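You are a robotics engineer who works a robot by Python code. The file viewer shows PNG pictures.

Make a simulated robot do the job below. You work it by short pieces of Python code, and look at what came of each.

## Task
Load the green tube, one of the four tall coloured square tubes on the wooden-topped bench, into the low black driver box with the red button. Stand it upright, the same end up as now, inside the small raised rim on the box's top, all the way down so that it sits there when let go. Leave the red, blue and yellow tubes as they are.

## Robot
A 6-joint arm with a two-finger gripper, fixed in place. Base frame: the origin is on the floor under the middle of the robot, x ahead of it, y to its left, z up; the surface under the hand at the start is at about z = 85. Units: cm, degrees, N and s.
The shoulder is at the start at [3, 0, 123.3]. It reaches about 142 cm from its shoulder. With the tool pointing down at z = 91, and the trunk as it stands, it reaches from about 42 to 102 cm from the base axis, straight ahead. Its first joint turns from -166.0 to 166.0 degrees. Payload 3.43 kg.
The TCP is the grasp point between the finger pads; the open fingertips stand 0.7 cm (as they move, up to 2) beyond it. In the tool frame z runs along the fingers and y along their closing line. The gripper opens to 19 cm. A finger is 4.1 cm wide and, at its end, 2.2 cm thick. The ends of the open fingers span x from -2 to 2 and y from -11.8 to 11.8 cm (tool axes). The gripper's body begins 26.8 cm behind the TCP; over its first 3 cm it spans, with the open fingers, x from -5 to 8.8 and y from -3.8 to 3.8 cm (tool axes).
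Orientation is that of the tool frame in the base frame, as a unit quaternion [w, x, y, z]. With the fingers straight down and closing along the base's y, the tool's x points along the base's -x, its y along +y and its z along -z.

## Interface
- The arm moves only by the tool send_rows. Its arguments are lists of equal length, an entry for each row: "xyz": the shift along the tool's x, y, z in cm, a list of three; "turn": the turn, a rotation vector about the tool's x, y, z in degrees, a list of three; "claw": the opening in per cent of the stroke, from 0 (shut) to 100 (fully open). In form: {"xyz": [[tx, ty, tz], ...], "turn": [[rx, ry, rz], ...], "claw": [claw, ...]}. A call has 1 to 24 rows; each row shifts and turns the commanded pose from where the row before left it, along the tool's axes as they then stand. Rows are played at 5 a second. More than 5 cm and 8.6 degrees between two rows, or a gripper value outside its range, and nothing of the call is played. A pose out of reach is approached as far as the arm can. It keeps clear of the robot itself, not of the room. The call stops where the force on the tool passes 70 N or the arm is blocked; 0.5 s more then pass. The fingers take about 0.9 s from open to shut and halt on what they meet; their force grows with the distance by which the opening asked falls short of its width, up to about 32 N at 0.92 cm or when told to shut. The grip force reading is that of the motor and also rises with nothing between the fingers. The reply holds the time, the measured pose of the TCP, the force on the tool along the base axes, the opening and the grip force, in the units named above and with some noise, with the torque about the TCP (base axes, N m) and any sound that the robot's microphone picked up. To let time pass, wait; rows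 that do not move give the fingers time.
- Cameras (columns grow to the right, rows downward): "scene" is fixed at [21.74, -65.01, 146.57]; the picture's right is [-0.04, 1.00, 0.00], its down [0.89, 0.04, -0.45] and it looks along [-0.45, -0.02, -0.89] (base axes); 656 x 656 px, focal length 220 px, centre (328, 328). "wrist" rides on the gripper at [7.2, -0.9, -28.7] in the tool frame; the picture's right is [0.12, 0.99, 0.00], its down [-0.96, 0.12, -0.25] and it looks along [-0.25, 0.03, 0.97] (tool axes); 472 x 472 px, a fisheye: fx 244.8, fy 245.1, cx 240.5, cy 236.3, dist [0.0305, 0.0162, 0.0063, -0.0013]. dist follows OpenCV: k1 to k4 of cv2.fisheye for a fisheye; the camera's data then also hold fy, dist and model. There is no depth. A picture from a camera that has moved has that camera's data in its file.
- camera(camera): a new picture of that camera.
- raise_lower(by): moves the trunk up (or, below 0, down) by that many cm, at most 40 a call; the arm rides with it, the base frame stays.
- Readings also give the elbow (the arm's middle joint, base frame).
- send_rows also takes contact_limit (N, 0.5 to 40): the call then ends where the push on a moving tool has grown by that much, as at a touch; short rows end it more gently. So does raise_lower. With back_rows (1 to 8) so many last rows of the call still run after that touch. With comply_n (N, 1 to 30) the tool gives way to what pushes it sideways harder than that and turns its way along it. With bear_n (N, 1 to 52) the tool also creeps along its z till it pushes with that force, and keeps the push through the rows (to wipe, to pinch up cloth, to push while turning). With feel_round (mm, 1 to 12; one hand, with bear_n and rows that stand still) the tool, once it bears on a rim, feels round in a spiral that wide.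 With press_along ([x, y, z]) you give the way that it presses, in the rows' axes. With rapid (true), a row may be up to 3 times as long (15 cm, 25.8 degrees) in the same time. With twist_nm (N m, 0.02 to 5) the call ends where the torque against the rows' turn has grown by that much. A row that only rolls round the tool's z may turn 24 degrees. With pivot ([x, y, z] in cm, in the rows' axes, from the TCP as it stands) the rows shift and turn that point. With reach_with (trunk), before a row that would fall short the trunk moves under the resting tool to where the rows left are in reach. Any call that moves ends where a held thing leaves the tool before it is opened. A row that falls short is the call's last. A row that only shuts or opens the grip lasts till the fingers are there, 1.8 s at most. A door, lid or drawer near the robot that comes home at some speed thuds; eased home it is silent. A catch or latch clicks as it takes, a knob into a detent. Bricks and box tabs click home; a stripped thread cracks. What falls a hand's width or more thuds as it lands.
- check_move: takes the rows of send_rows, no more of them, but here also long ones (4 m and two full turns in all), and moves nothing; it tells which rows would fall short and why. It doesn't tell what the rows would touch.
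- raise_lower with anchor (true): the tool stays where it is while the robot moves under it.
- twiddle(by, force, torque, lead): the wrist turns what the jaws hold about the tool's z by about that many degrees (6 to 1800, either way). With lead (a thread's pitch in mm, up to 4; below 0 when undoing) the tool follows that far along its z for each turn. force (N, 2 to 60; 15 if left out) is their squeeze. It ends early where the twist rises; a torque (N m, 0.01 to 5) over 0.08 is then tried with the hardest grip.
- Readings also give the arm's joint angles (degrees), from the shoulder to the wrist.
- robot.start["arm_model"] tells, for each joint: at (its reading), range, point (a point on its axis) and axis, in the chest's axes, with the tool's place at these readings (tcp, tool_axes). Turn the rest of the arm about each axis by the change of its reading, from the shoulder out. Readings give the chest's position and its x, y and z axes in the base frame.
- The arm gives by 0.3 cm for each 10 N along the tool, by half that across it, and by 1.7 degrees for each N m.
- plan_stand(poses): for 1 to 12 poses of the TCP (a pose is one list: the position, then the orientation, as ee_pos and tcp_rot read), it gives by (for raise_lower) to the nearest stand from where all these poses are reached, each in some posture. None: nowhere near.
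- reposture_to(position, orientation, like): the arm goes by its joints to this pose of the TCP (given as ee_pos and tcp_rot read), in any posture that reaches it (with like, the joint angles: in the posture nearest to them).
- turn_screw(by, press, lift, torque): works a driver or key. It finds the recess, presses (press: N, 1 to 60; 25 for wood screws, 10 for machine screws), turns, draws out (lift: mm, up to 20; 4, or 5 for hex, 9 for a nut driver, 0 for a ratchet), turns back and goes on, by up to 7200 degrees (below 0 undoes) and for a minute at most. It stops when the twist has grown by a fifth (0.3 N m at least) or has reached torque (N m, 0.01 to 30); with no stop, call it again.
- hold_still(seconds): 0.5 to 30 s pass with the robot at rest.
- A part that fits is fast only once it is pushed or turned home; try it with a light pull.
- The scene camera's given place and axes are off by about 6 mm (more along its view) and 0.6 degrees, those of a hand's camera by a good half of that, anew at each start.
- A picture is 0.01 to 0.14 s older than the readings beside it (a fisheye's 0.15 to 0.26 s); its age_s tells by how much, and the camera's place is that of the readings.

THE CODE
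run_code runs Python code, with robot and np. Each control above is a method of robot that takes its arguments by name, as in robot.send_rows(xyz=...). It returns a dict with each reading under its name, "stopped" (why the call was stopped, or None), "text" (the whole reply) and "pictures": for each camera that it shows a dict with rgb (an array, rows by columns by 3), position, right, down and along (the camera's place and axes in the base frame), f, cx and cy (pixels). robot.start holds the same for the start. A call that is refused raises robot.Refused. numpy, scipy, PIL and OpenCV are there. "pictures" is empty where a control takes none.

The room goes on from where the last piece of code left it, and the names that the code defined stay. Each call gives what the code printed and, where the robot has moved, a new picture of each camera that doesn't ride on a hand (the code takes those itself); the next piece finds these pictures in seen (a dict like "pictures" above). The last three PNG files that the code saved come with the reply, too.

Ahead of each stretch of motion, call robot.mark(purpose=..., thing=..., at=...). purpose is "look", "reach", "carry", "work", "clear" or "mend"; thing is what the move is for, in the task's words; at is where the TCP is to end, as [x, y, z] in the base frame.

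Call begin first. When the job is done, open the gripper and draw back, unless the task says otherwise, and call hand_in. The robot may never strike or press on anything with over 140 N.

Request:
begin()

```text
The code runs in /workdir/runs/start0.
t: 0.0
ee_pos: [-21.26, -70.57, 117.64]
tcp_rot: [0.0, -0.001, 1.0, 0.0]
contact_force: [-0.4, 0.3, 0.0]
torque: [-0.02, -0.04, -0.01]
finger_gap: 18.98
grasp_force: 0.0
joint angles: [108.9, 30.4, 0.0, 80.2, 0.0, 69.4, -108.9]
elbow: [-7.49, -31.15, 170.13]
trunk travel left (down, up): [-21.0, 23.0]
chest position: [-0.0, -0.05, 123.15]
chest axes: [[1.0, -0.0002, 0.0002], [0.0002, 1.0, 0.0001], [-0.0002, -0.0001, 1.0]]
at 0 s; pictures: scene
```

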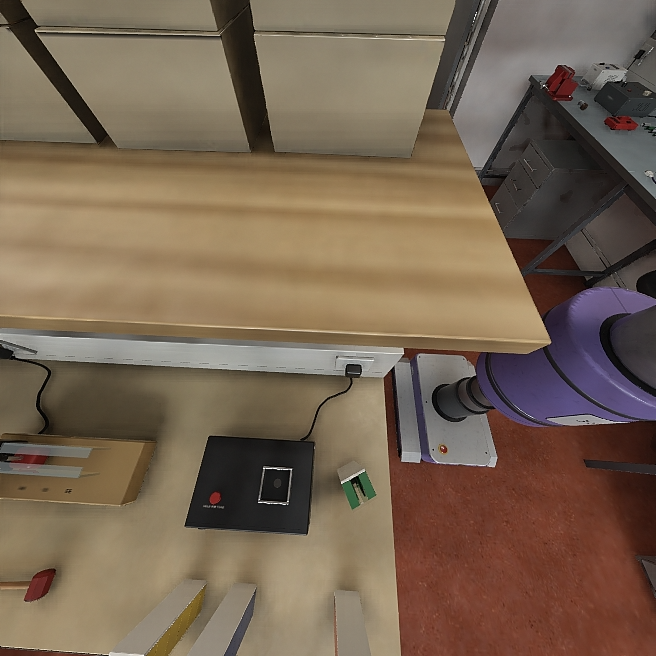

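```python
from PIL import Image
import cv2
print(robot.start.keys())
for k,v in robot.start.items():
    if k not in('pictures',): print(k,v)
s=robot.camera(camera='scene')['pictures']['scene']
r=robot.camera(camera='wrist'); w=r['pictures']['wrist']
print({k:v for k,v in w.items() if k!='rgb'})
print({k:v for k,v in s.items() if k!='rgb'})
Image.fromarray(w['rgb']).resize((944,944),Image.LANCZOS).save('w0.png')
Image.fromarray(s['rgb']).resize((1312,1312),Image.LANCZOS).save('s0.png')
Image.fromarray(s['rgb'][400:656,80:440]).resize((1440,1024),Image.LANCZOS).save('s0c.png')
```

```text
dict_keys(['stopped', 'text', 't', 'ee_pos', 'tcp_rot', 'contact_force', 'torque', 'finger_gap', 'grasp_force', 'joint angles', 'elbow', 'trunk travel left (down, up)', 'chest position', 'chest axes', 'pictures', 'arm_model'])
stopped None
text t: 0.0
ee_pos: [-21.26, -70.57, 117.64]
tcp_rot: [0.0, -0.001, 1.0, 0.0]
contact_force: [-0.4, 0.3, 0.0]
torque: [-0.02, -0.04, -0.01]
finger_gap: 18.98
grasp_force: 0.0
joint angles: [108.9, 30.4, 0.0, 80.2, 0.0, 69.4, -108.9]
elbow: [-7.49, -31.15, 170.13]
trunk travel left (down, up): [-21.0, 23.0]
chest position: [-0.0, -0.05, 123.15]
chest axes: [[1.0, -0.0002, 0.0002], [0.0002, 1.0, 0.0001], [-0.0002, -0.0001, 1.0]]
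t 0.0
ee_pos [-21.26, -70.57, 117.64]
tcp_rot [0.0, -0.001, 1.0, 0.0]
contact_force [-0.4, 0.3, 0.0]
torque [-0.02, -0.04, -0.01]
finger_gap 18.98
grasp_force 0.0
joint angles [108.9, 30.4, 0.0, 80.2, 0.0, 69.4, -108.9]
elbow [-7.49, -31.15, 170.13]
trunk travel left (down, up) [-21.0, 23.0]
chest position [-0.0, -0.05, 123.15]
chest axes [[1.0, -0.0002, 0.0002], [0.0002, 1.0, 0.0001], [-0.0002, -0.0001, 1.0]]
arm_model {'at': [108.9, 30.43, 0.0, 80.15, 0.0, 69.42, -108.9], 'range': [[-164.0, 164.0], [-84.0, 118.0], [0.0, 0.0], [2.0, 147.0], [-164.0, 164.0], [-115.0, 115.0], [-172.0, 172.0]], 'point': [[3.02, 0.01, -17.65], [3.02, 0.01, 0.15], [0.22, -8.18, 14.89], [-7.58, -30.97, 47.02], [-12.26, -44.65, 46.4], [-21.13, -70.55, 36.12], [-21.13, -70.55, 29.12]], 'axis': [[-0.0002, -0.0001, -1.0], [0.9461, -0.3239, -0.0001], [0.0, 0.0, 0.0], [0.9461, -0.3239, -0.0001], [-0.3033, -0.8857, -0.3514], [0.9461, -0.3239, -0.0002], [-0.0002, 0.0, -1.0]], 'slides': [False, False, False, False, False, False, False], 'tcp': [-21.14, -70.55, -5.38], 'tool_axes': [[-1.0, 0.0, 0.0002], [0.0, 1.0, 0.0], [-0.0002, 0.0, -1.0]]}
{'position': array([-28.35, -71.42, 146.11]), 'right': array([-1.174e-01,  9.931e-01,  3.000e-04]), 'down': array([0.9622, 0.1136, 0.2475]), 'along': array([ 0.2457,  0.0294, -0.9689]), 'f': 244.8, 'cx': 240.5, 'cy': 236.3, 'fy': 245.1, 'dist': array([ 0.0305,  0.0162,  0.0063, -0.0013]), 'model': 'fisheye', 'age_s': 0.223}
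{'position': array([ 21.74, -65.01, 146.57]), 'right': array([-0.0422,  0.9991,  0.    ]), 'down': array([ 0.8897,  0.0376, -0.4549]), 'along': array([-0.4545, -0.0192, -0.8905]), 'f': 219.8, 'cx': 328.0, 'cy': 328.0, 'age_s': 0.039}
at 0 s; pictures: w0.png, s0.png, s0c.png
```

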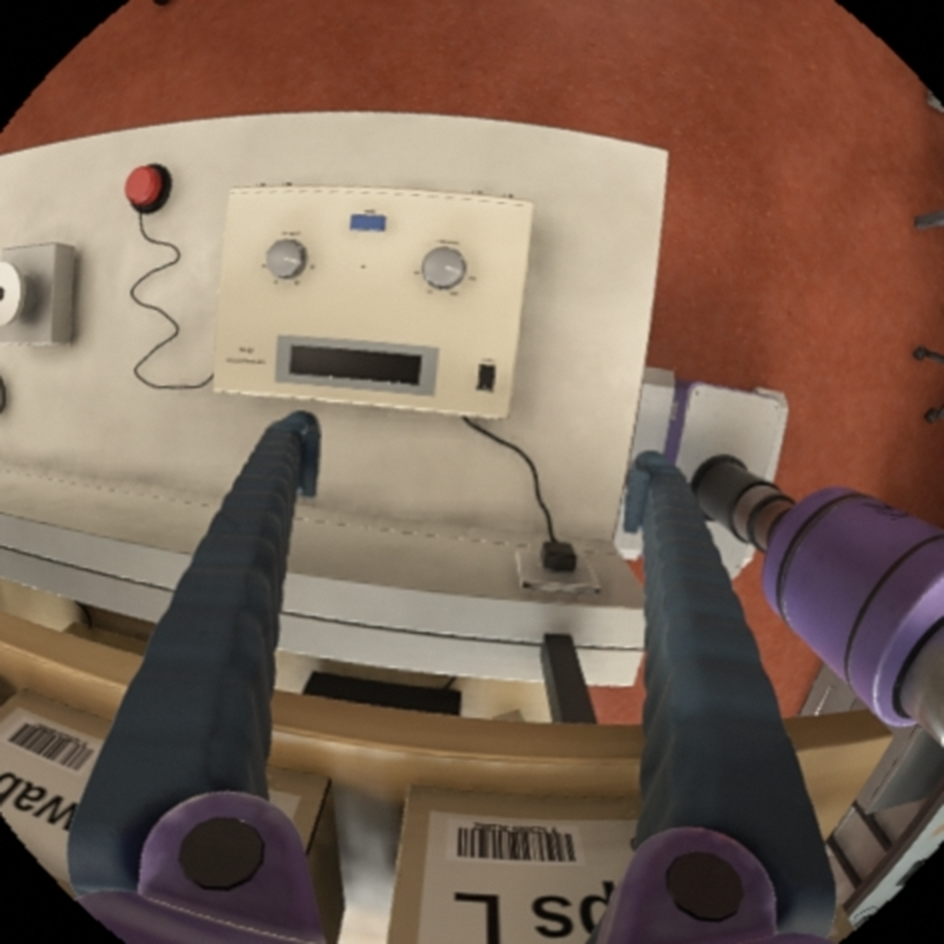

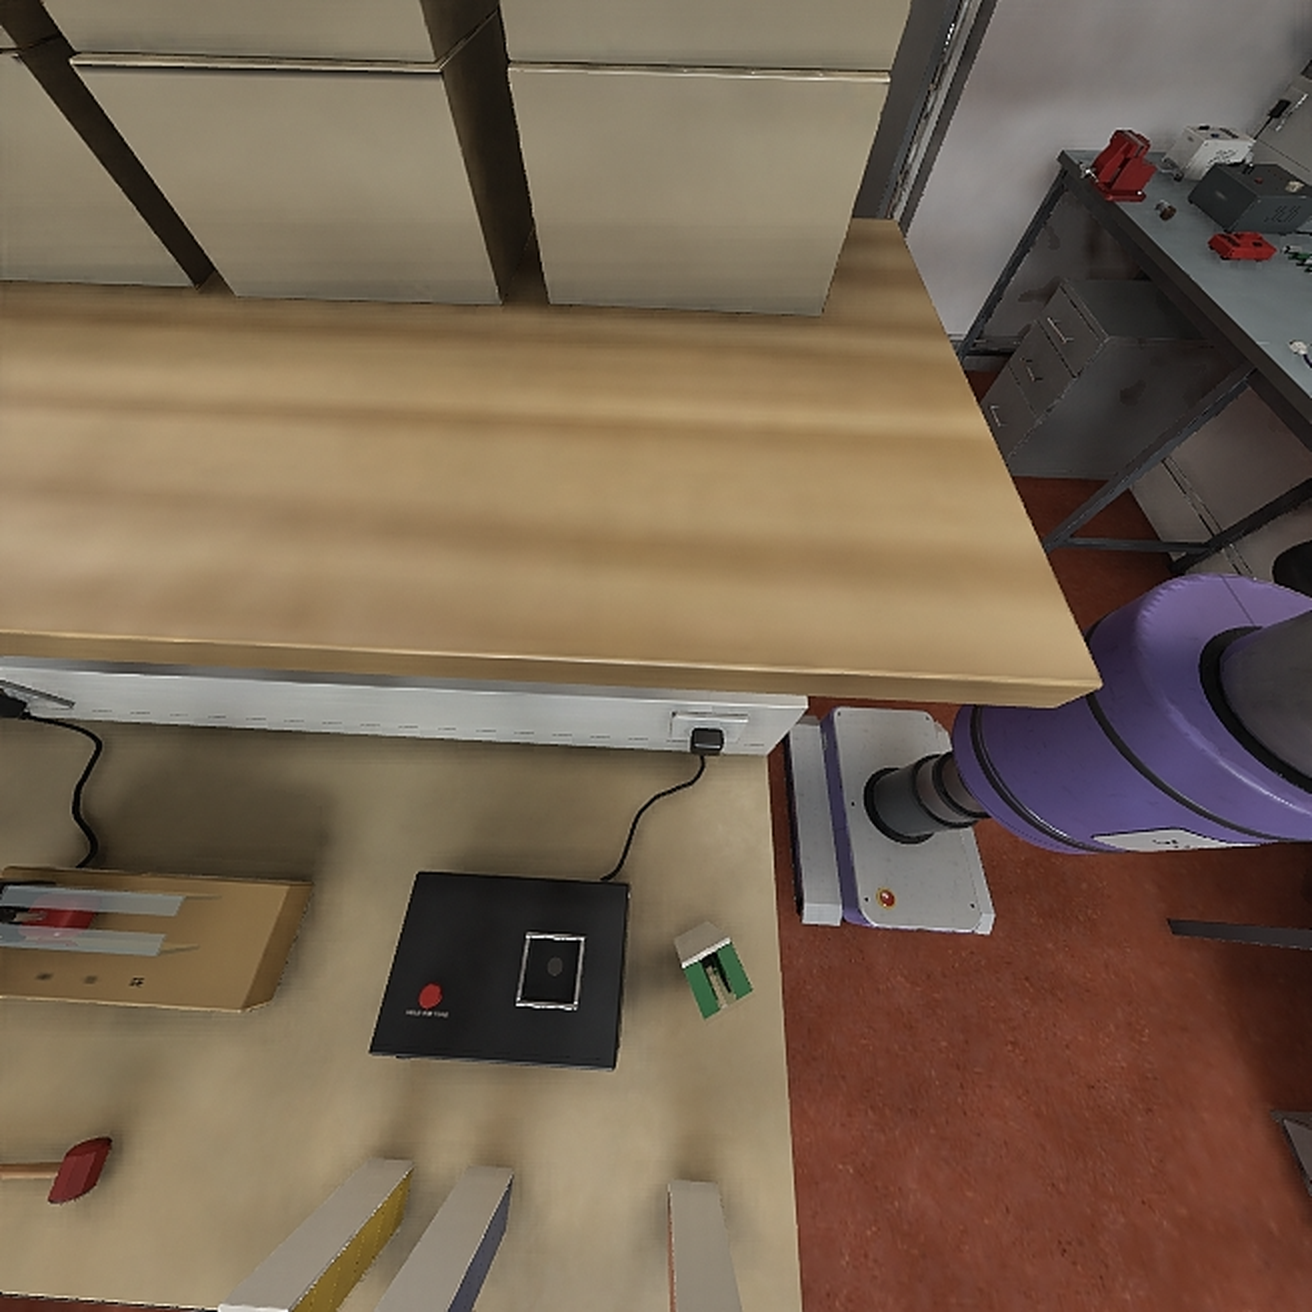

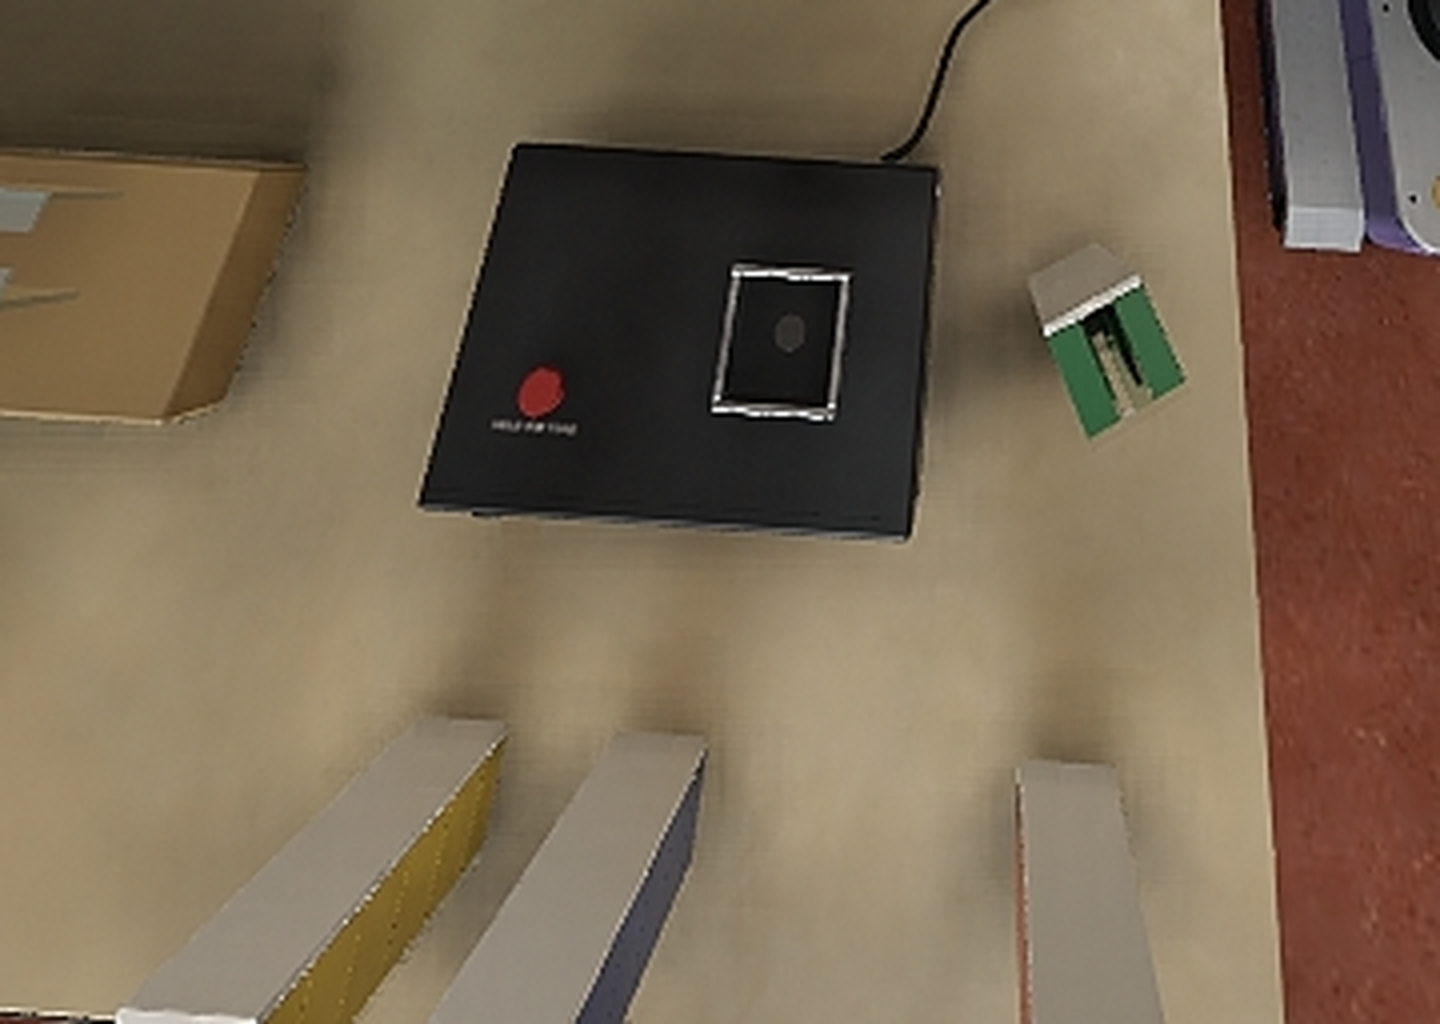

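```python
from scipy.spatial.transform import Rotation as Rot
np.set_printoptions(precision=2,suppress=True,linewidth=150)
def ray(c,u,v):
    if c.get('model')=='fisheye':
        x=(u-c['cx'])/c['f']; y=(v-c['cy'])/c['fy']
        td=np.hypot(x,y); k=c['dist']; th=td
        for _ in range(30):
            f=th*(1+k[0]*th**2+k[1]*th**4+k[2]*th**6+k[3]*th**8)-td
            df=1+3*k[0]*th**2+5*k[1]*th**4+7*k[2]*th**6+9*k[3]*th**8
            th-=f/df
        d=np.array([x/td*np.sin(th),y/td*np.sin(th),np.cos(th)]) if td>1e-9 else np.array([0,0,1.])
    else:
        d=np.array([(u-c['cx'])/c['f'],(v-c['cy'])/c['f'],1.])
    D=d[0]*np.array(c['right'])+d[1]*np.array(c['down'])+d[2]*np.array(c['along'])
    return D/np.linalg.norm(D)
def proj(c,P):
    P=np.atleast_2d(np.array(P,float))-np.array(c['position'])
    x=P@np.array(c['right']);y=P@np.array(c['down']);z=P@np.array(c['along'])
    if c.get('model')=='fisheye':
        r=np.hypot(x,y);th=np.arctan2(r,z);k=c['dist']
        td=th*(1+k[0]*th**2+k[1]*th**4+k[2]*th**6+k[3]*th**8)
        return np.stack([c['cx']+c['f']*td*x/r,c['cy']+c['fy']*td*y/r],1)
    return np.stack([c['cx']+c['f']*x/z,c['cy']+c['f']*y/z],1)
def onz(c,u,v,z):
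    d=ray(c,u,v);p=np.array(c['position']);return p+d*(z-p[2])/d[2]
def onax(c,u,v,ax,val):
    d=ray(c,u,v);p=np.array(c['position']);return p+d*(val-p[ax])/d[ax]
def tri(obs):
    A=np.zeros((3,3));b=np.zeros(3)
    for c,u,v in obs:
        d=ray(c,u,v);M=np.eye(3)-np.outer(d,d);A+=M;b+=M@np.array(c['position'])
    P=np.linalg.solve(A,b)
    return P,[float(np.linalg.norm(np.cross(P-np.array(c['position']),ray(c,u,v)))) for c,u,v in obs]
def crop(c,x0,y0,x1,y1,k,name,grid=10,gamma=1.0):
    a=c['rgb'][y0:y1,x0:x1]
    if gamma!=1: a=(255*(a/255.)**gamma).astype(np.uint8)
    im=np.array(Image.fromarray(a).resize(((x1-x0)*k,(y1-y0)*k),Image.BICUBIC))
    for x in range((x0//grid+1)*grid,x1,grid):
        X=int((x-x0+.5)*k);cv2.line(im,(X,0),(X,8),(255,255,0),1);cv2.putText(im,str(x),(X-12,20),0,.4,(255,255,0),1)
    for y in range((y0//grid+1)*grid,y1,grid):
        Y=int((y-y0+.5)*k);cv2.line(im,(0,Y),(8,Y),(255,255,0),1);cv2.putText(im,str(y),(10,Y+4),0,.4,(255,255,0),1)
    Image.fromarray(im).save(name); return im
s0,w0=s,w
crop(w0,130,290,472,472,4,'a.png',20)
crop(s0,330,450,390,520,16,'b.png',5)
crop(s0,330,300,600,490,5,'c.png',20)
for n,(u,v) in dict(boxTL=(208,436),boxTR=(314,442),boxBL=(185,526),boxBR=(307,534),green=(354,461),benchc=(384,377),benchb=(400,655),yel=(195,580),blue=(246,584),red=(347,591)).items():
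    print(n,onz(s0,u,v,85),onz(s0,u,v,90))
```

```text
boxTL [ 22.05 -95.2   85.  ] [ 22.03 -92.75  90.  ]
boxTR [ 22.27 -68.47  85.  ] [ 22.22 -68.19  90.  ]
boxBL [ 39.47 -95.09  85.  ] [ 38.03 -92.65  90.  ]
boxBR [ 39.66 -68.72  85.  ] [ 38.21 -68.42  90.  ]
green [ 25.91 -58.58  85.  ] [ 25.57 -59.1   90.  ]
benchc [  5.17 -49.88  85.  ] [  6.52 -51.11  90.  ]
benchb [ 55.34 -50.71  85.  ] [ 52.61 -51.87  90.  ]
yel [ 47.51 -90.33  85.  ] [ 45.42 -88.27  90.  ]
blue [ 47.64 -80.1   85.  ] [ 45.54 -78.88  90.  ]
red [ 47.76 -60.2   85.  ] [ 45.65 -60.59  90.  ]
at 0 s; pictures: a.png, b.png, c.png
```

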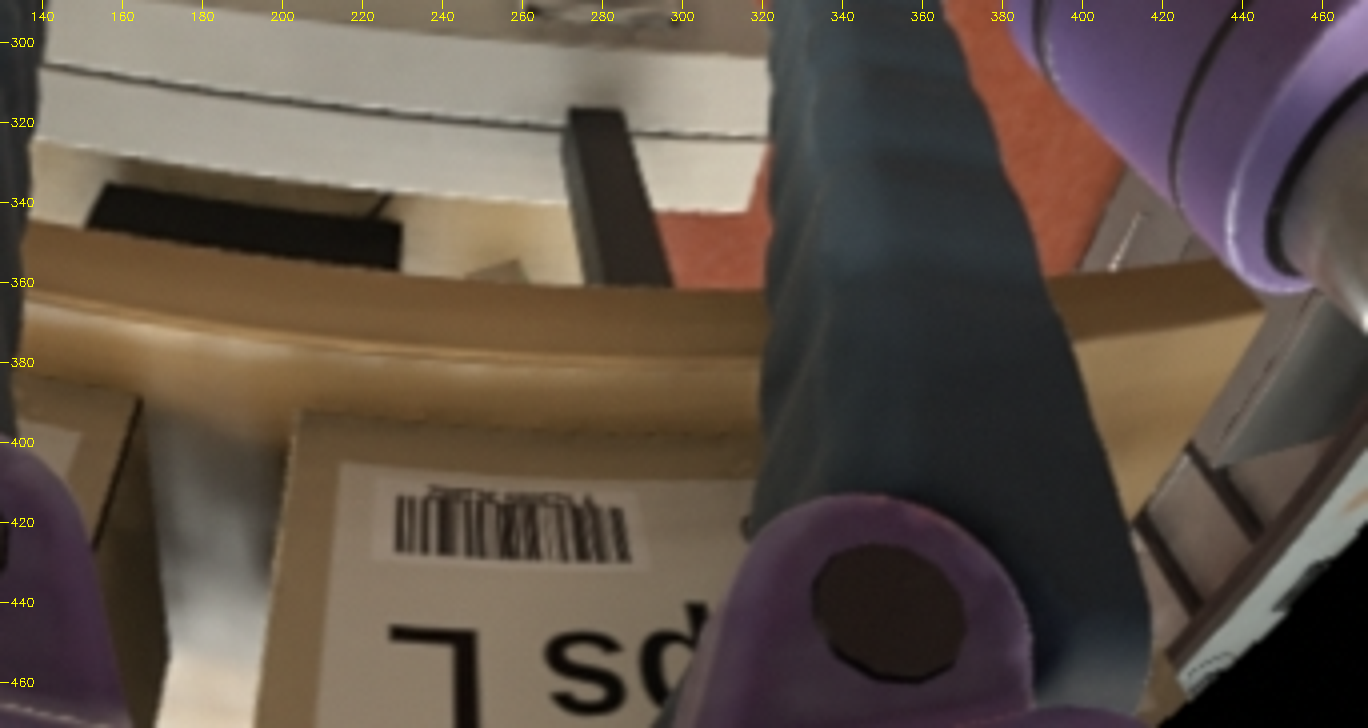

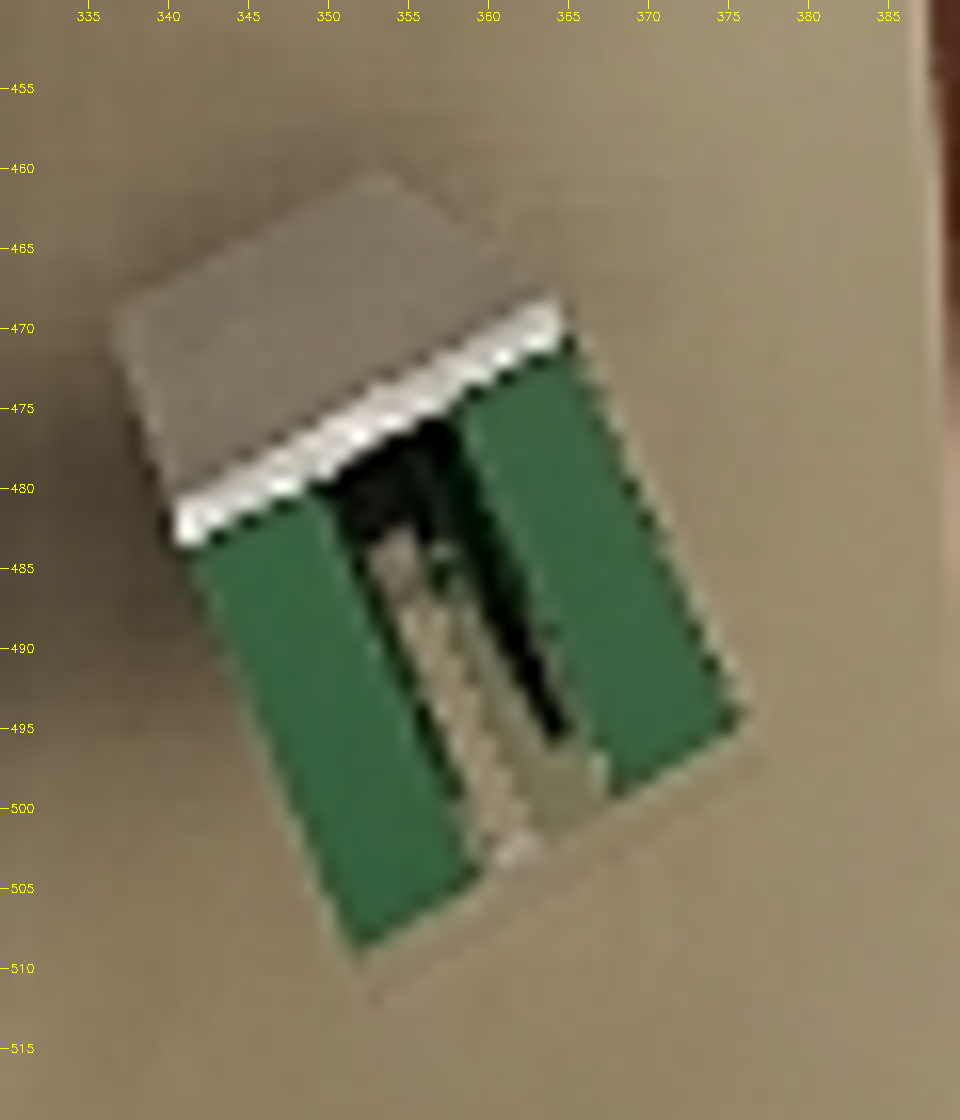

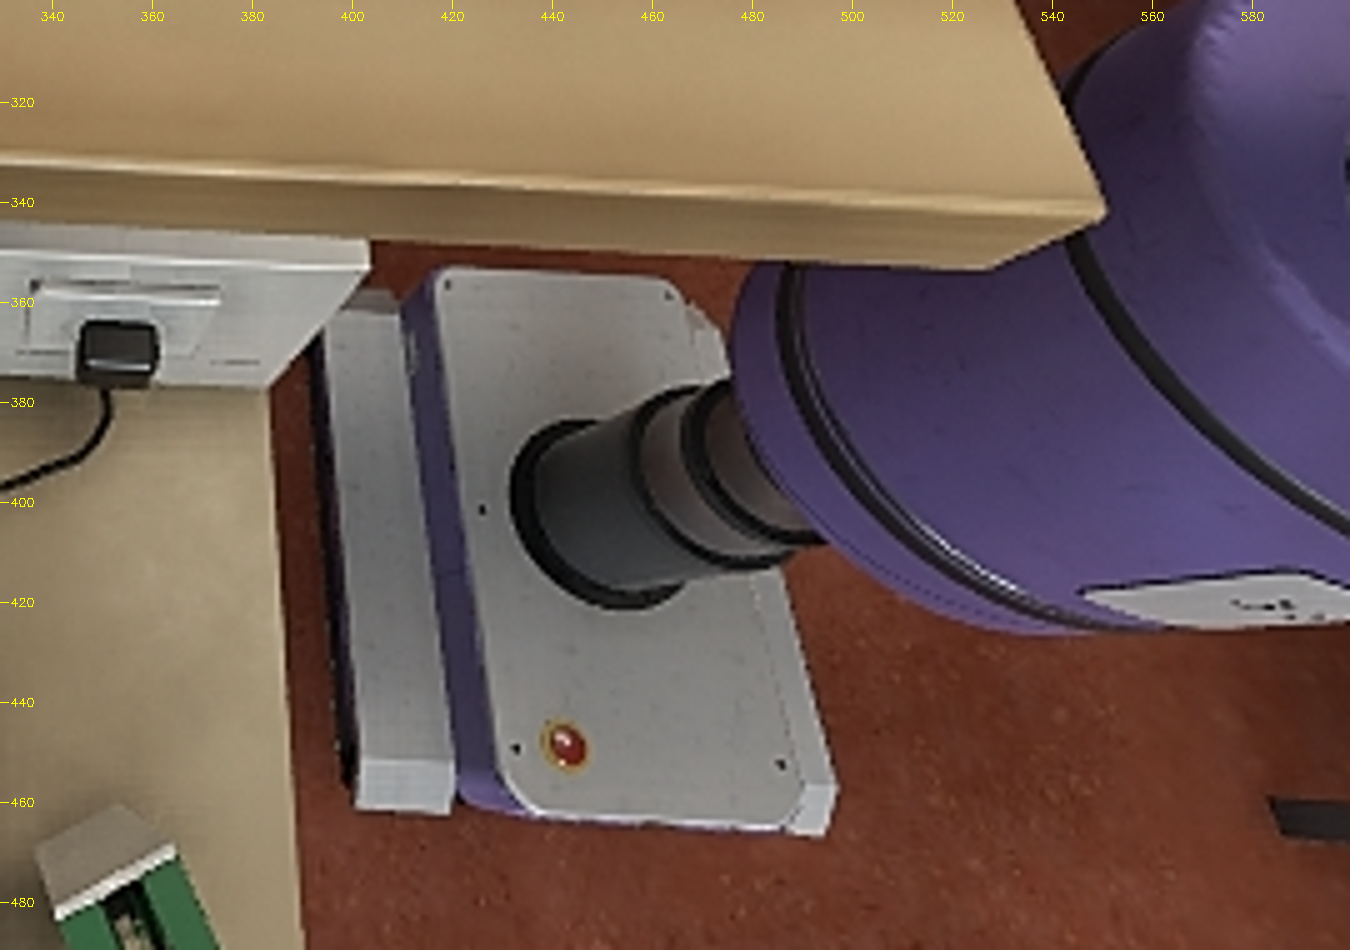

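```python
print('trunk corner',tri([(w0,316,342.5),(s0,403,353.5)]))
print('green foot',tri([(w0,258,354.5),(s0,353.3,460)]))
print('box BL',tri([(w0,156,335.5),(s0,208,436)]))
print('box BR',tri([(w0,230,345.5),(s0,314,442)]))
P,e=tri([(w0,445,366),(s0,449,110)]);print('shelf far corner',P,e)
zs=P[2]
print('near corner',onz(s0,550,341.5,zs),'left',onz(s0,0,316,zs))
print('carton',onz(s0,411,157,zs),onz(s0,274,152,zs))
c=onz(s0,411,157,zs)
print('carton top',onax(s0,445,38,0,c[0]))
print('shelf bottom',onax(s0,528,353,0,onz(s0,550,341.5,zs)[0]))
print('wrist carton',onz(w0,204,392,zs))
for z in (100,102,104,106,108,110,112,115):
    print(z,[onz(s0,u,v,z)[:2] for u,v in [(340,481),(364.3,467.8),(376.8,496.5),(352.8,512)]])
print([onz(s0,u,v,85)[:2] for u,v in [(336.3,469),(353.3,460)]])
crop(s0,250,455,300,515,16,'a.png',5)
crop(s0,90,560,400,656,4,'b.png',20)
crop(s0,400,0,656,330,4,'c.png',20)
```

```text
trunk corner (array([  4.99, -50.2 , 103.25]), [0.15967291117750812, 0.1596729111775057])
green foot (array([ 25.78, -58.99,  84.34]), [0.3086621509631982, 0.3086621509632078])
box BL (array([ 21.86, -93.11,  86.57]), [1.2001120400153737, 1.2001120400153973])
box BR (array([ 22.28, -68.58,  85.14]), [0.1208608639888582, 0.12086086398884854])
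shelf far corner [-15.69 -51.57 134.25] [0.26550483634643524, 0.26550483634643884]
near corner [ 15.81 -51.7  134.25] left [ 15.48 -86.52 134.25]
carton [ -4.94 -57.46 134.25] [ -5.33 -71.91 134.25]
carton top [ -4.94 -57.53 141.88]
shelf bottom [ 15.81 -51.46 132.3 ]
wrist carton [-13.82 -72.29 134.25]
100 [array([ 28.01, -62.64]), array([ 25.86, -58.31]), array([ 29.94, -56.31]), array([ 32.2 , -60.43])]
102 [array([ 27.74, -62.74]), array([ 25.68, -58.6 ]), array([ 29.59, -56.69]), array([ 31.75, -60.63])]
104 [array([ 27.47, -62.84]), array([ 25.51, -58.89]), array([ 29.23, -57.06]), array([ 31.3 , -60.82])]
106 [array([ 27.2 , -62.94]), array([ 25.33, -59.17]), array([ 28.88, -57.43]), array([ 30.85, -61.02])]
108 [array([ 26.93, -63.04]), array([ 25.15, -59.46]), array([ 28.53, -57.81]), array([ 30.4 , -61.22])]
110 [array([ 26.66, -63.15]), array([ 24.98, -59.75]), array([ 28.18, -58.18]), array([ 29.95, -61.41])]
112 [array([ 26.39, -63.25]), array([ 24.8 , -60.04]), array([ 27.83, -58.55]), array([ 29.5 , -61.61])]
115 [array([ 25.99, -63.4 ]), array([ 24.53, -60.47]), array([ 27.3 , -59.11]), array([ 28.83, -61.91])]
[array([ 27.71, -62.79]), array([ 25.71, -58.75])]
at 0 s; pictures: a.png, b.png, c.png
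```

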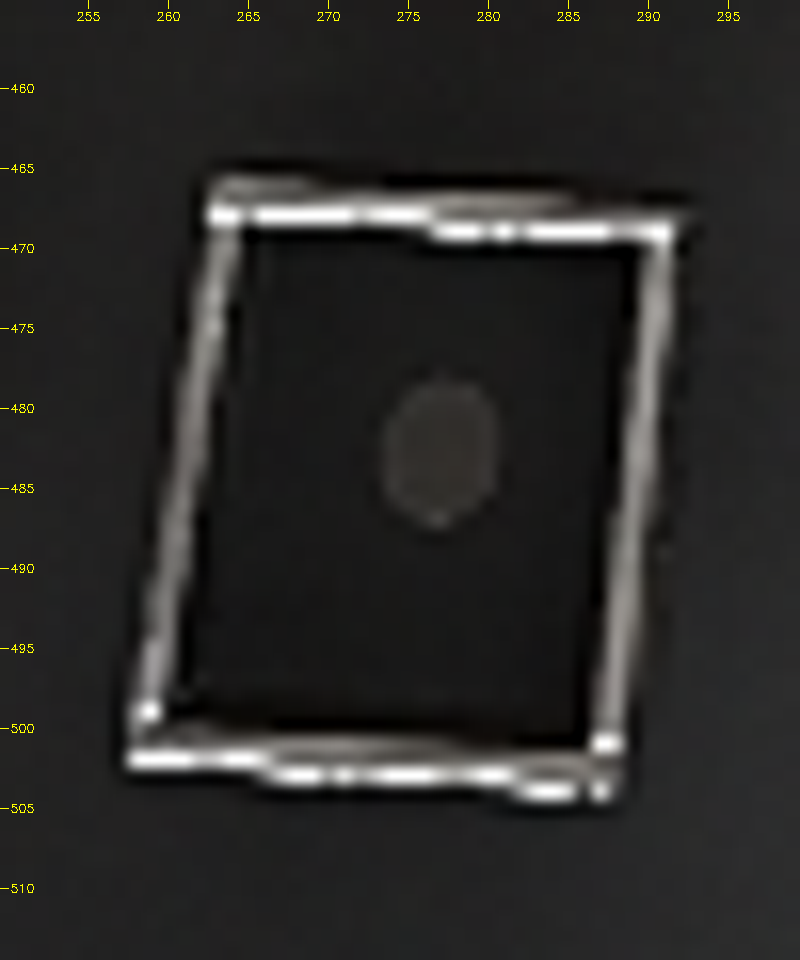

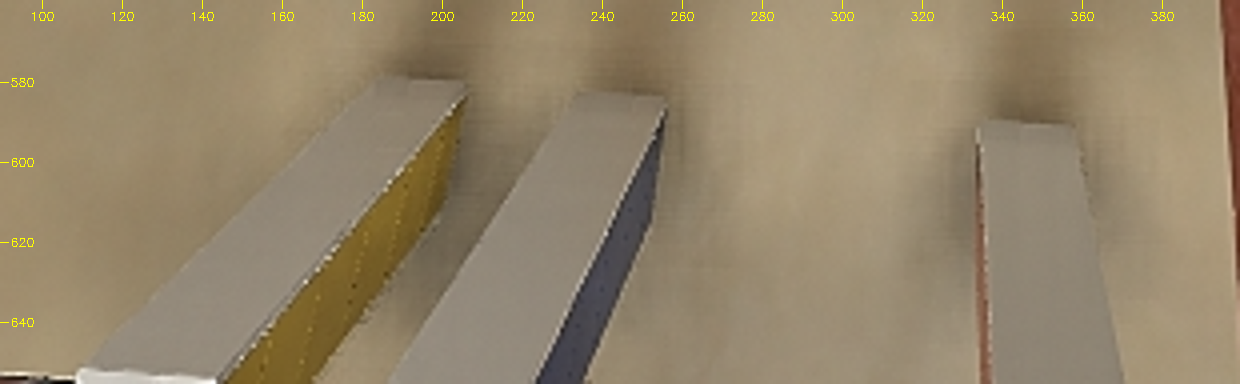

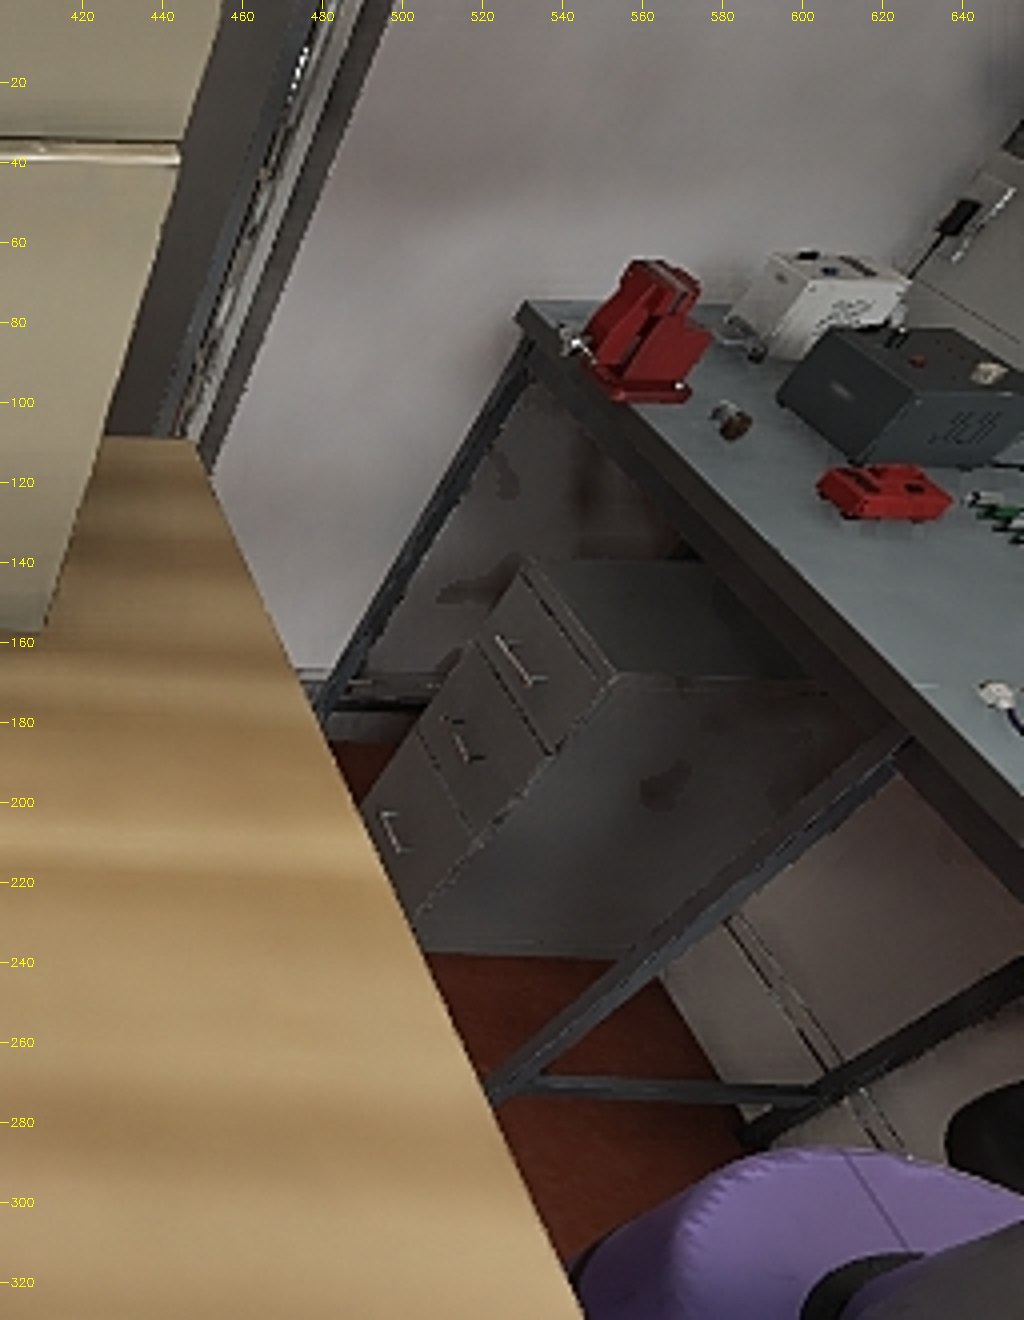

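```python
for z in (88,90,92): print(z,[onz(s0,u,v,z)[:2] for u,v in [(263.5,467.7),(290.7,469.2),(287.3,504),(258.5,502)]], onz(s0,277,482.7,z))
print('yellow top',onax(s0,110,651.5,0,47.5),onax(s0,143,653.5,0,47.5), onz(s0,184,579,85),onz(s0,206,580,85))
from scipy.interpolate import CubicSpline
R0=np.diag([-1.,1,-1])
def ori(yaw,tilt): return Rot.from_euler('z',yaw,degrees=True).as_matrix()@R0@Rot.from_euler('y',-tilt,degrees=True).as_matrix()
def q2R(q): return Rot.from_quat([q[1],q[2],q[3],q[0]]).as_matrix()
def R2q(R):
    q=Rot.from_matrix(R).as_quat(); return [q[3],q[0],q[1],q[2]]
def mkrows(p,R,poses,claws):
    xyz=[];turn=[]
    p=np.array(p,float)
    for P,Q in poses:
        xyz.append((R.T@(np.array(P)-p)).round(4).tolist())
        turn.append(Rot.from_matrix(R.T@Q).as_rotvec(degrees=True).round(4).tolist())
        p,R=np.array(P,float),Q
    return dict(xyz=xyz,turn=turn,claw=[float(c) for c in claws])
def ease(n,a=0.2):
    t=np.linspace(0,1,2001);v=np.minimum(1,np.minimum(t,1-t)/a);s=np.cumsum(v);s=(s-s[0])/(s[-1]-s[0])
    return np.interp(np.arange(1,n+1)/n,t,s)
def spl(W,ss):
    W=np.array(W,float);d=np.r_[0,np.cumsum(np.linalg.norm(np.diff(W,axis=0),axis=1))]
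    cs=CubicSpline(d,W,bc_type='natural');tt=np.linspace(0,d[-1],2000);P=cs(tt)
    L=np.r_[0,np.cumsum(np.linalg.norm(np.diff(P,axis=0),axis=1))]
    return cs(np.interp(np.array(ss)*L[-1],L,tt)),L[-1]
r=robot.camera(camera='wrist'); print(r['text'])
p=np.array(robot.start['ee_pos']);R=q2R(robot.start['tcp_rot'])
ss=ease(24,0.15)
PP,L=spl([p,(-23.5,-57,117.6),(-20,-43,117.6),(-7,-37,117.6),(10,-37,117.6),(26,-42,117)],ss)
f=np.clip((ss-0.1)/0.9,0,1)
poses=[(P,ori(-130*a,14*np.clip((s_-.5)/.5,0,1))) for P,a,s_ in zip(PP,f,ss)]
claws=np.interp(np.arange(1,25),[0,8],[100,50])
rows1=mkrows(p,R,poses,claws)
print(L,np.linalg.norm(rows1['xyz'],axis=1).max(),np.linalg.norm(rows1['turn'],axis=1).max())
def boxd(P,lo,hi): return np.linalg.norm(np.maximum(0,np.maximum(np.array(lo)-P,P-np.array(hi))),axis=-1).min()
def handpts(P,Q,gap):
    pts=[]
    for z in np.linspace(2,-26.8,30):
        yy=np.interp(z,[-26.8,0],[4,gap/2+2.4])
        pts+=[(sx*2.6,sy*yy,z) for sx in(-1,1) for sy in(-1,1)]
    for z in np.linspace(-26.8,-45,10):
        pts+=[(x,y,z) for x in(-5,9) for y in(-5,5)]
    return np.array(pts)@Q.T+P
for (P,Q),c in zip(poses,claws):
    H=handpts(P,Q,c*.19);print(P,round(boxd(H,(-15.8,-200,132),(15.8,-51.4,134.5)),1),round(boxd(H,(-14,-200,134),(-4.9,-57.4,160)),1))
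print(robot.check_move(**rows1)['text'])
```

```text
88 [array([ 27.86, -79.33]), array([ 27.89, -73.16]), array([ 34.14, -73.14]), array([ 34.06, -79.31])] [ 30.52 -75.87  88.  ]
90 [array([ 27.66, -78.84]), array([ 27.68, -72.88]), array([ 33.72, -72.86]), array([ 33.64, -78.82])] [ 30.22 -75.5   90.  ]
92 [array([ 27.45, -78.36]), array([ 27.47, -72.6 ]), array([ 33.3 , -72.58]), array([ 33.22, -78.33])] [ 29.92 -75.13  92.  ]
yellow top [ 47.5  -92.44 101.76] [ 47.5  -88.07 101.73] [ 47.47 -92.56  85.  ] [ 47.42 -88.15  85.  ]
taken
77.01748872180137 3.7749701641205062 7.212290790726619
[-21.38 -70.05 117.64] 3.0 2.4
[-21.74 -68.51 117.63] 3.3 2.7
[-22.3  -65.95 117.62] 3.9 3.3
[-22.95 -62.42 117.61] 4.4 3.9
[-23.4  -58.67 117.6 ] 4.1 4.8
[-23.52 -54.9  117.6 ] 3.9 6.0
[-23.23 -51.14 117.6 ] 5.2 6.5
[-22.39 -47.46 117.6 ] 6.9 7.2
[-20.78 -44.06 117.6 ] 6.2 8.6
[-18.23 -41.3  117.6 ] 6.1 9.9
[-15.01 -39.35 117.59] 6.8 11.1
[-11.48 -38.03 117.59] 8.2 12.5
[ -7.81 -37.15 117.6 ] 9.9 14.2
[ -4.08 -36.57 117.61] 11.3 15.8
[ -0.31 -36.27 117.64] 12.5 17.2
[  3.46 -36.26 117.65] 13.5 18.7
[  7.22 -36.57 117.63] 13.5 20.6
[ 10.95 -37.19 117.58] 12.6 22.7
[ 14.61 -38.08 117.49] 12.0 25.1
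[ 18.22 -39.19 117.35] 12.4 27.3
[ 21.6  -40.36 117.21] 13.7 29.7
[ 24.05 -41.27 117.09] 14.4 31.5
[ 25.52 -41.82 117.02] 14.8 32.7
[ 26. -42. 117.] 14.9 33.1
every row is in reach
at 0 s; pictures: scene
```

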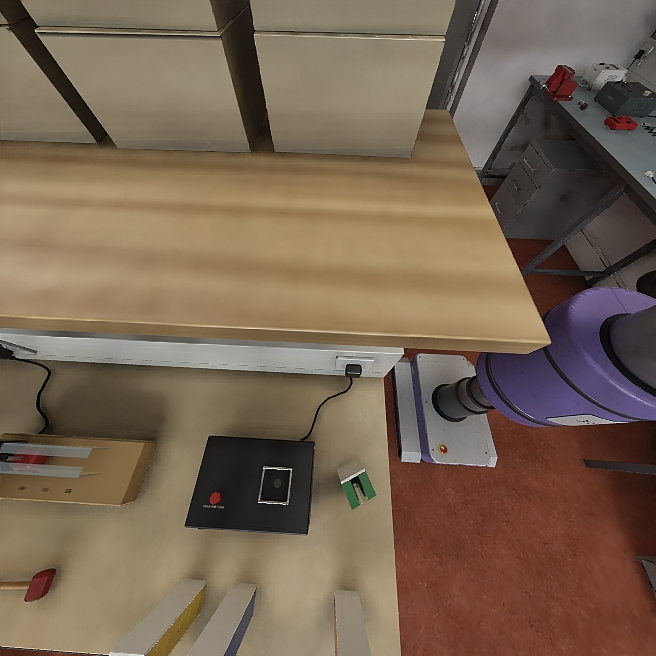

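```python
PP,L=spl([p,(-24.3,-57,117.6),(-21,-42.5,117.6),(-7,-37,117.6),(10,-37.5,117.6),(27,-43,117)],ss)
poses=[(P,ori(-132*a,14*np.clip((s_-.5)/.5,0,1))) for P,a,s_ in zip(PP,f,ss)]
rows1=mkrows(p,R,poses,claws)
print(robot.check_move(**rows1)['text'])
robot.mark(purpose='reach',thing='green tube',at=[28.7,-59.7,99.0])
r1=robot.send_rows(**rows1);print(r1['text'])
cmdP,cmdR=poses[-1]
w1=robot.camera(camera='wrist')['pictures']['wrist']
print({k:v for k,v in w1.items() if k!='rgb'})
crop(w1,0,0,472,472,3,'a.png',20)
```

```text
every row is in reach
t: 5.5
ee_pos: [27.21, -43.12, 116.8]
tcp_rot: [0.05, 0.907, 0.402, -0.112]
contact_force: [0.5, -0.2, 0.4]
torque: [-0.01, -0.02, -0.01]
finger_gap: 9.46
grasp_force: 0.0
joint angles: [49.2, 5.7, 0.0, 121.3, -17.5, 52.6, 93.6]
elbow: [9.81, -7.42, 179.69]
joints allow a turn about the tool's z of: [80.0, -260.0]
trunk travel left (down, up): [-21.0, 23.0]
chest position: [0.07, -0.07, 123.17]
chest axes: [[1.0, -0.0001, -0.0003], [0.0001, 1.0, 0.0001], [0.0003, -0.0001, 1.0]]
{'position': array([ 36.  , -32.1 , 143.03]), 'right': array([ 0.81, -0.58, -0.03]), 'down': array([-0.5 , -0.72,  0.47]), 'along': array([-0.3 , -0.37, -0.88]), 'f': 244.8, 'cx': 240.5, 'cy': 236.3, 'fy': 245.1, 'dist': array([ 0.03,  0.02,  0.01, -0.  ]), 'model': 'fisheye', 'age_s': 0.247}
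at 5 s; pictures: scene, a.png
```

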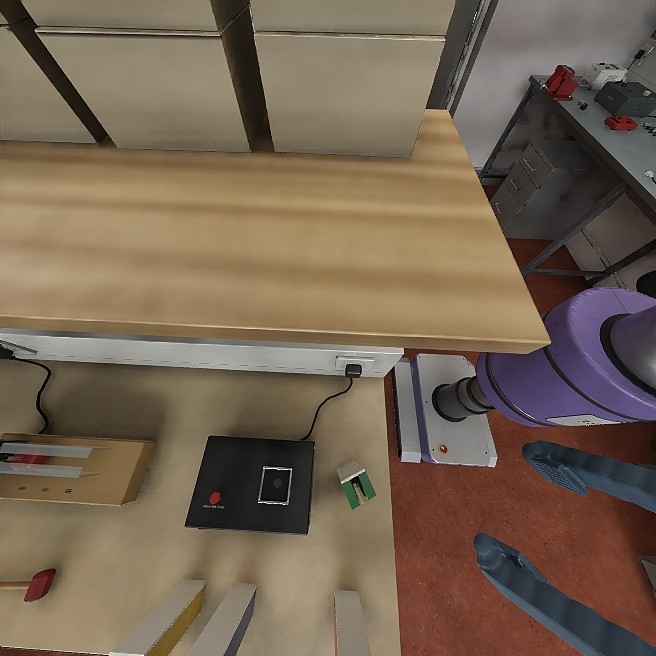

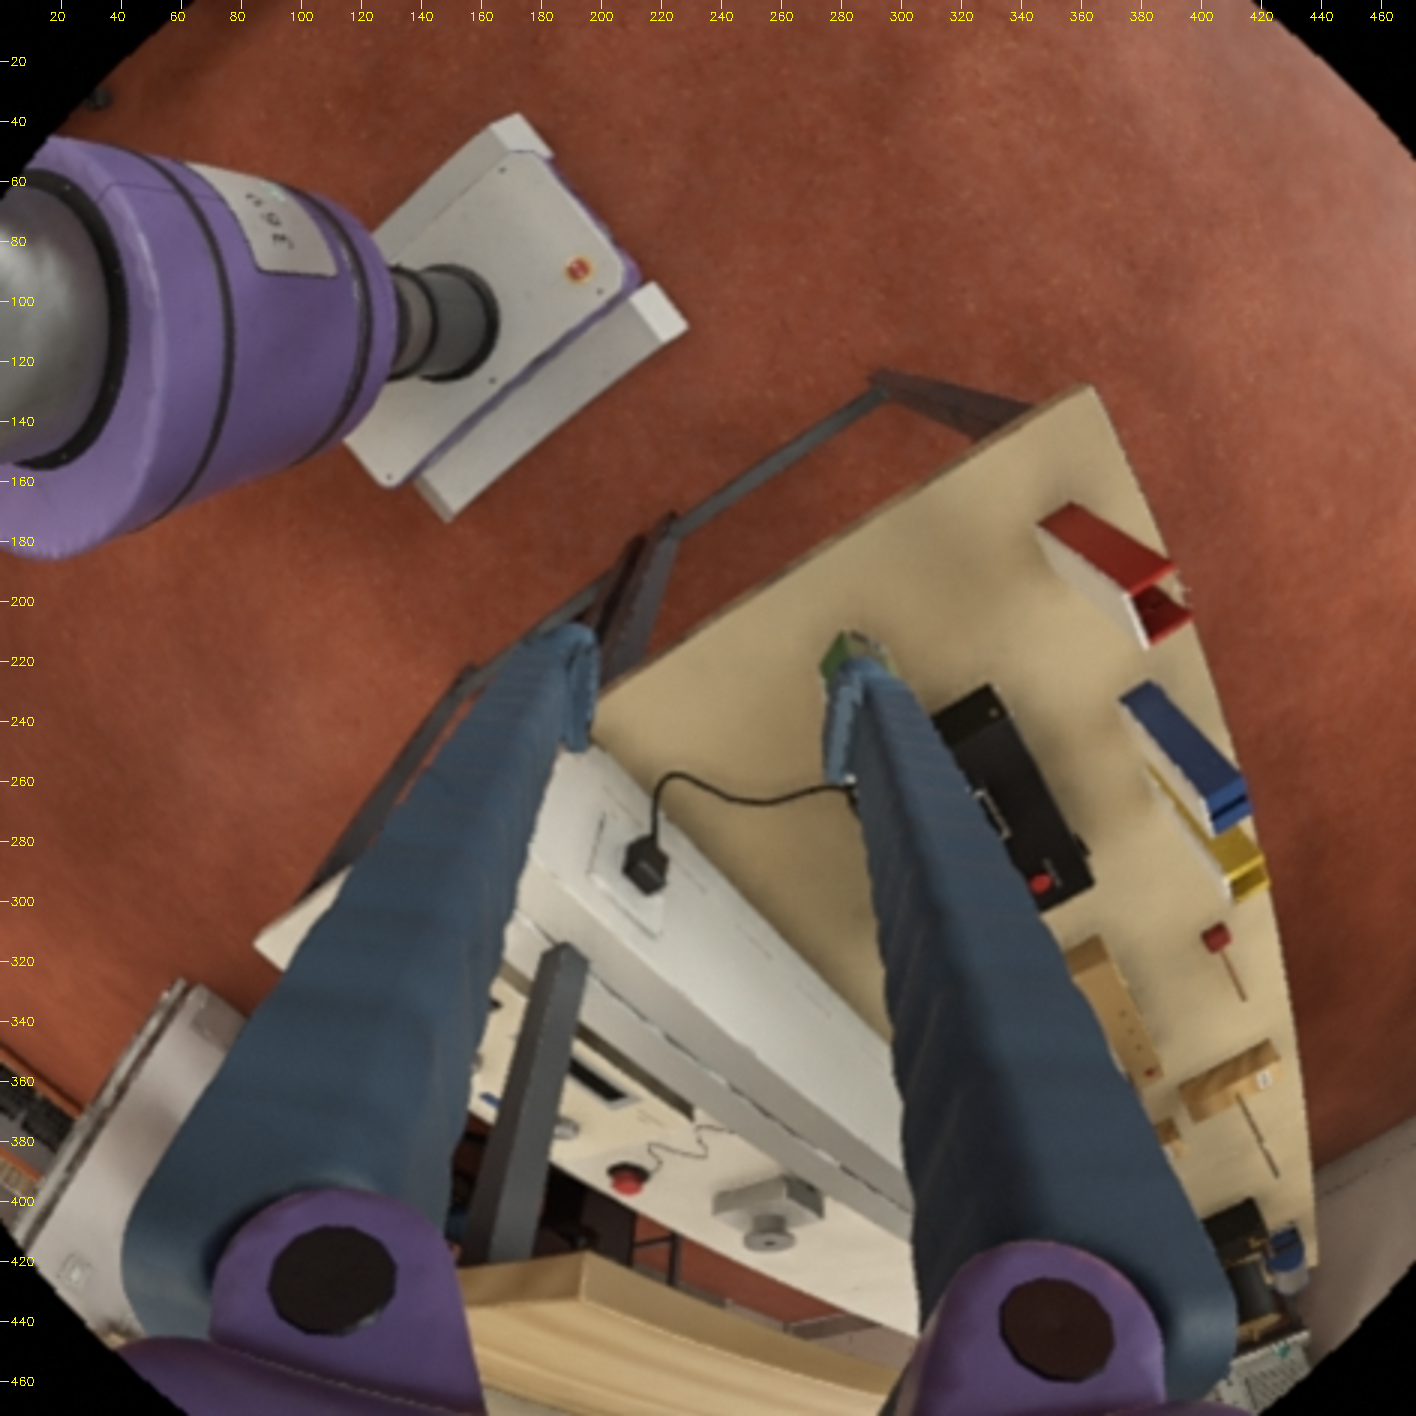

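```python
def avgpic(cam,n=8):
    ps=[robot.camera(camera=cam)['pictures'][cam] for _ in range(n)]
    c=dict(ps[-1]); c['rgbf']=np.mean([q['rgb'].astype(float) for q in ps],0); c['rgb']=c['rgbf'].round().astype(np.uint8)
    for k in('position','right','down','along'): c[k]=np.mean([q[k] for q in ps],0)
    c['sd']=np.std([q['position'] for q in ps],0)
    return c
w1=avgpic('wrist'); s1=avgpic('scene'); print(w1['position'],w1['sd'])
crop(w1,260,120,440,320,6,'a.png',10)
crop(w1,260,200,340,290,12,'b.png',5)
print('button',tri([(w1,346.3,293.7),(s1,215,497.5)]))
print('shelf corner',tri([(w1,194,431),(s1,550,341.5)]))
print('red foot',tri([(w1,345,174),(s1,358,590.5)]))
print('blue foot',tri([(w1,372.5,233),(s1,256,583.5)]))
print('yellow top',tri([(w1,411,300.5),(s1,109,651.5)]))
print('estop',tri([(w1,192.3,89.3),(s1,442.7,448.6)]))
print(proj(w1,[(25.7,-58.75,85),(29.6,-56.7,85),(31.7,-60.6,85),(25.7,-58.75,102)]))
```

```text
[ 36.   -32.1  143.03] [0. 0. 0.]
button (array([ 33.08, -87.61,  90.85]), [0.03622394784256385, 0.03622394784257762])
shelf corner (array([ 15.75, -51.79, 134.54]), [0.19502520395564726, 0.1950252039556344])
red foot (array([ 48.62, -57.84,  82.86]), [0.11318793495667302, 0.1131879349566931])
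blue foot (array([ 48.55, -78.66,  82.92]), [0.1919887658416065, 0.1919887658416105])
yellow top (array([ 48.75, -93.83,  99.81]), [0.11196905206521678, 0.11196905206522267])
estop (array([22.46, -6.01, 18.68]), [0.6738541891213103, 0.6738541891213115])
[[274.05 225.03]
 [282.58 211.33]
 [296.99 218.58]
 [281.6  261.37]]
at 5 s; pictures: a.png, b.png
```

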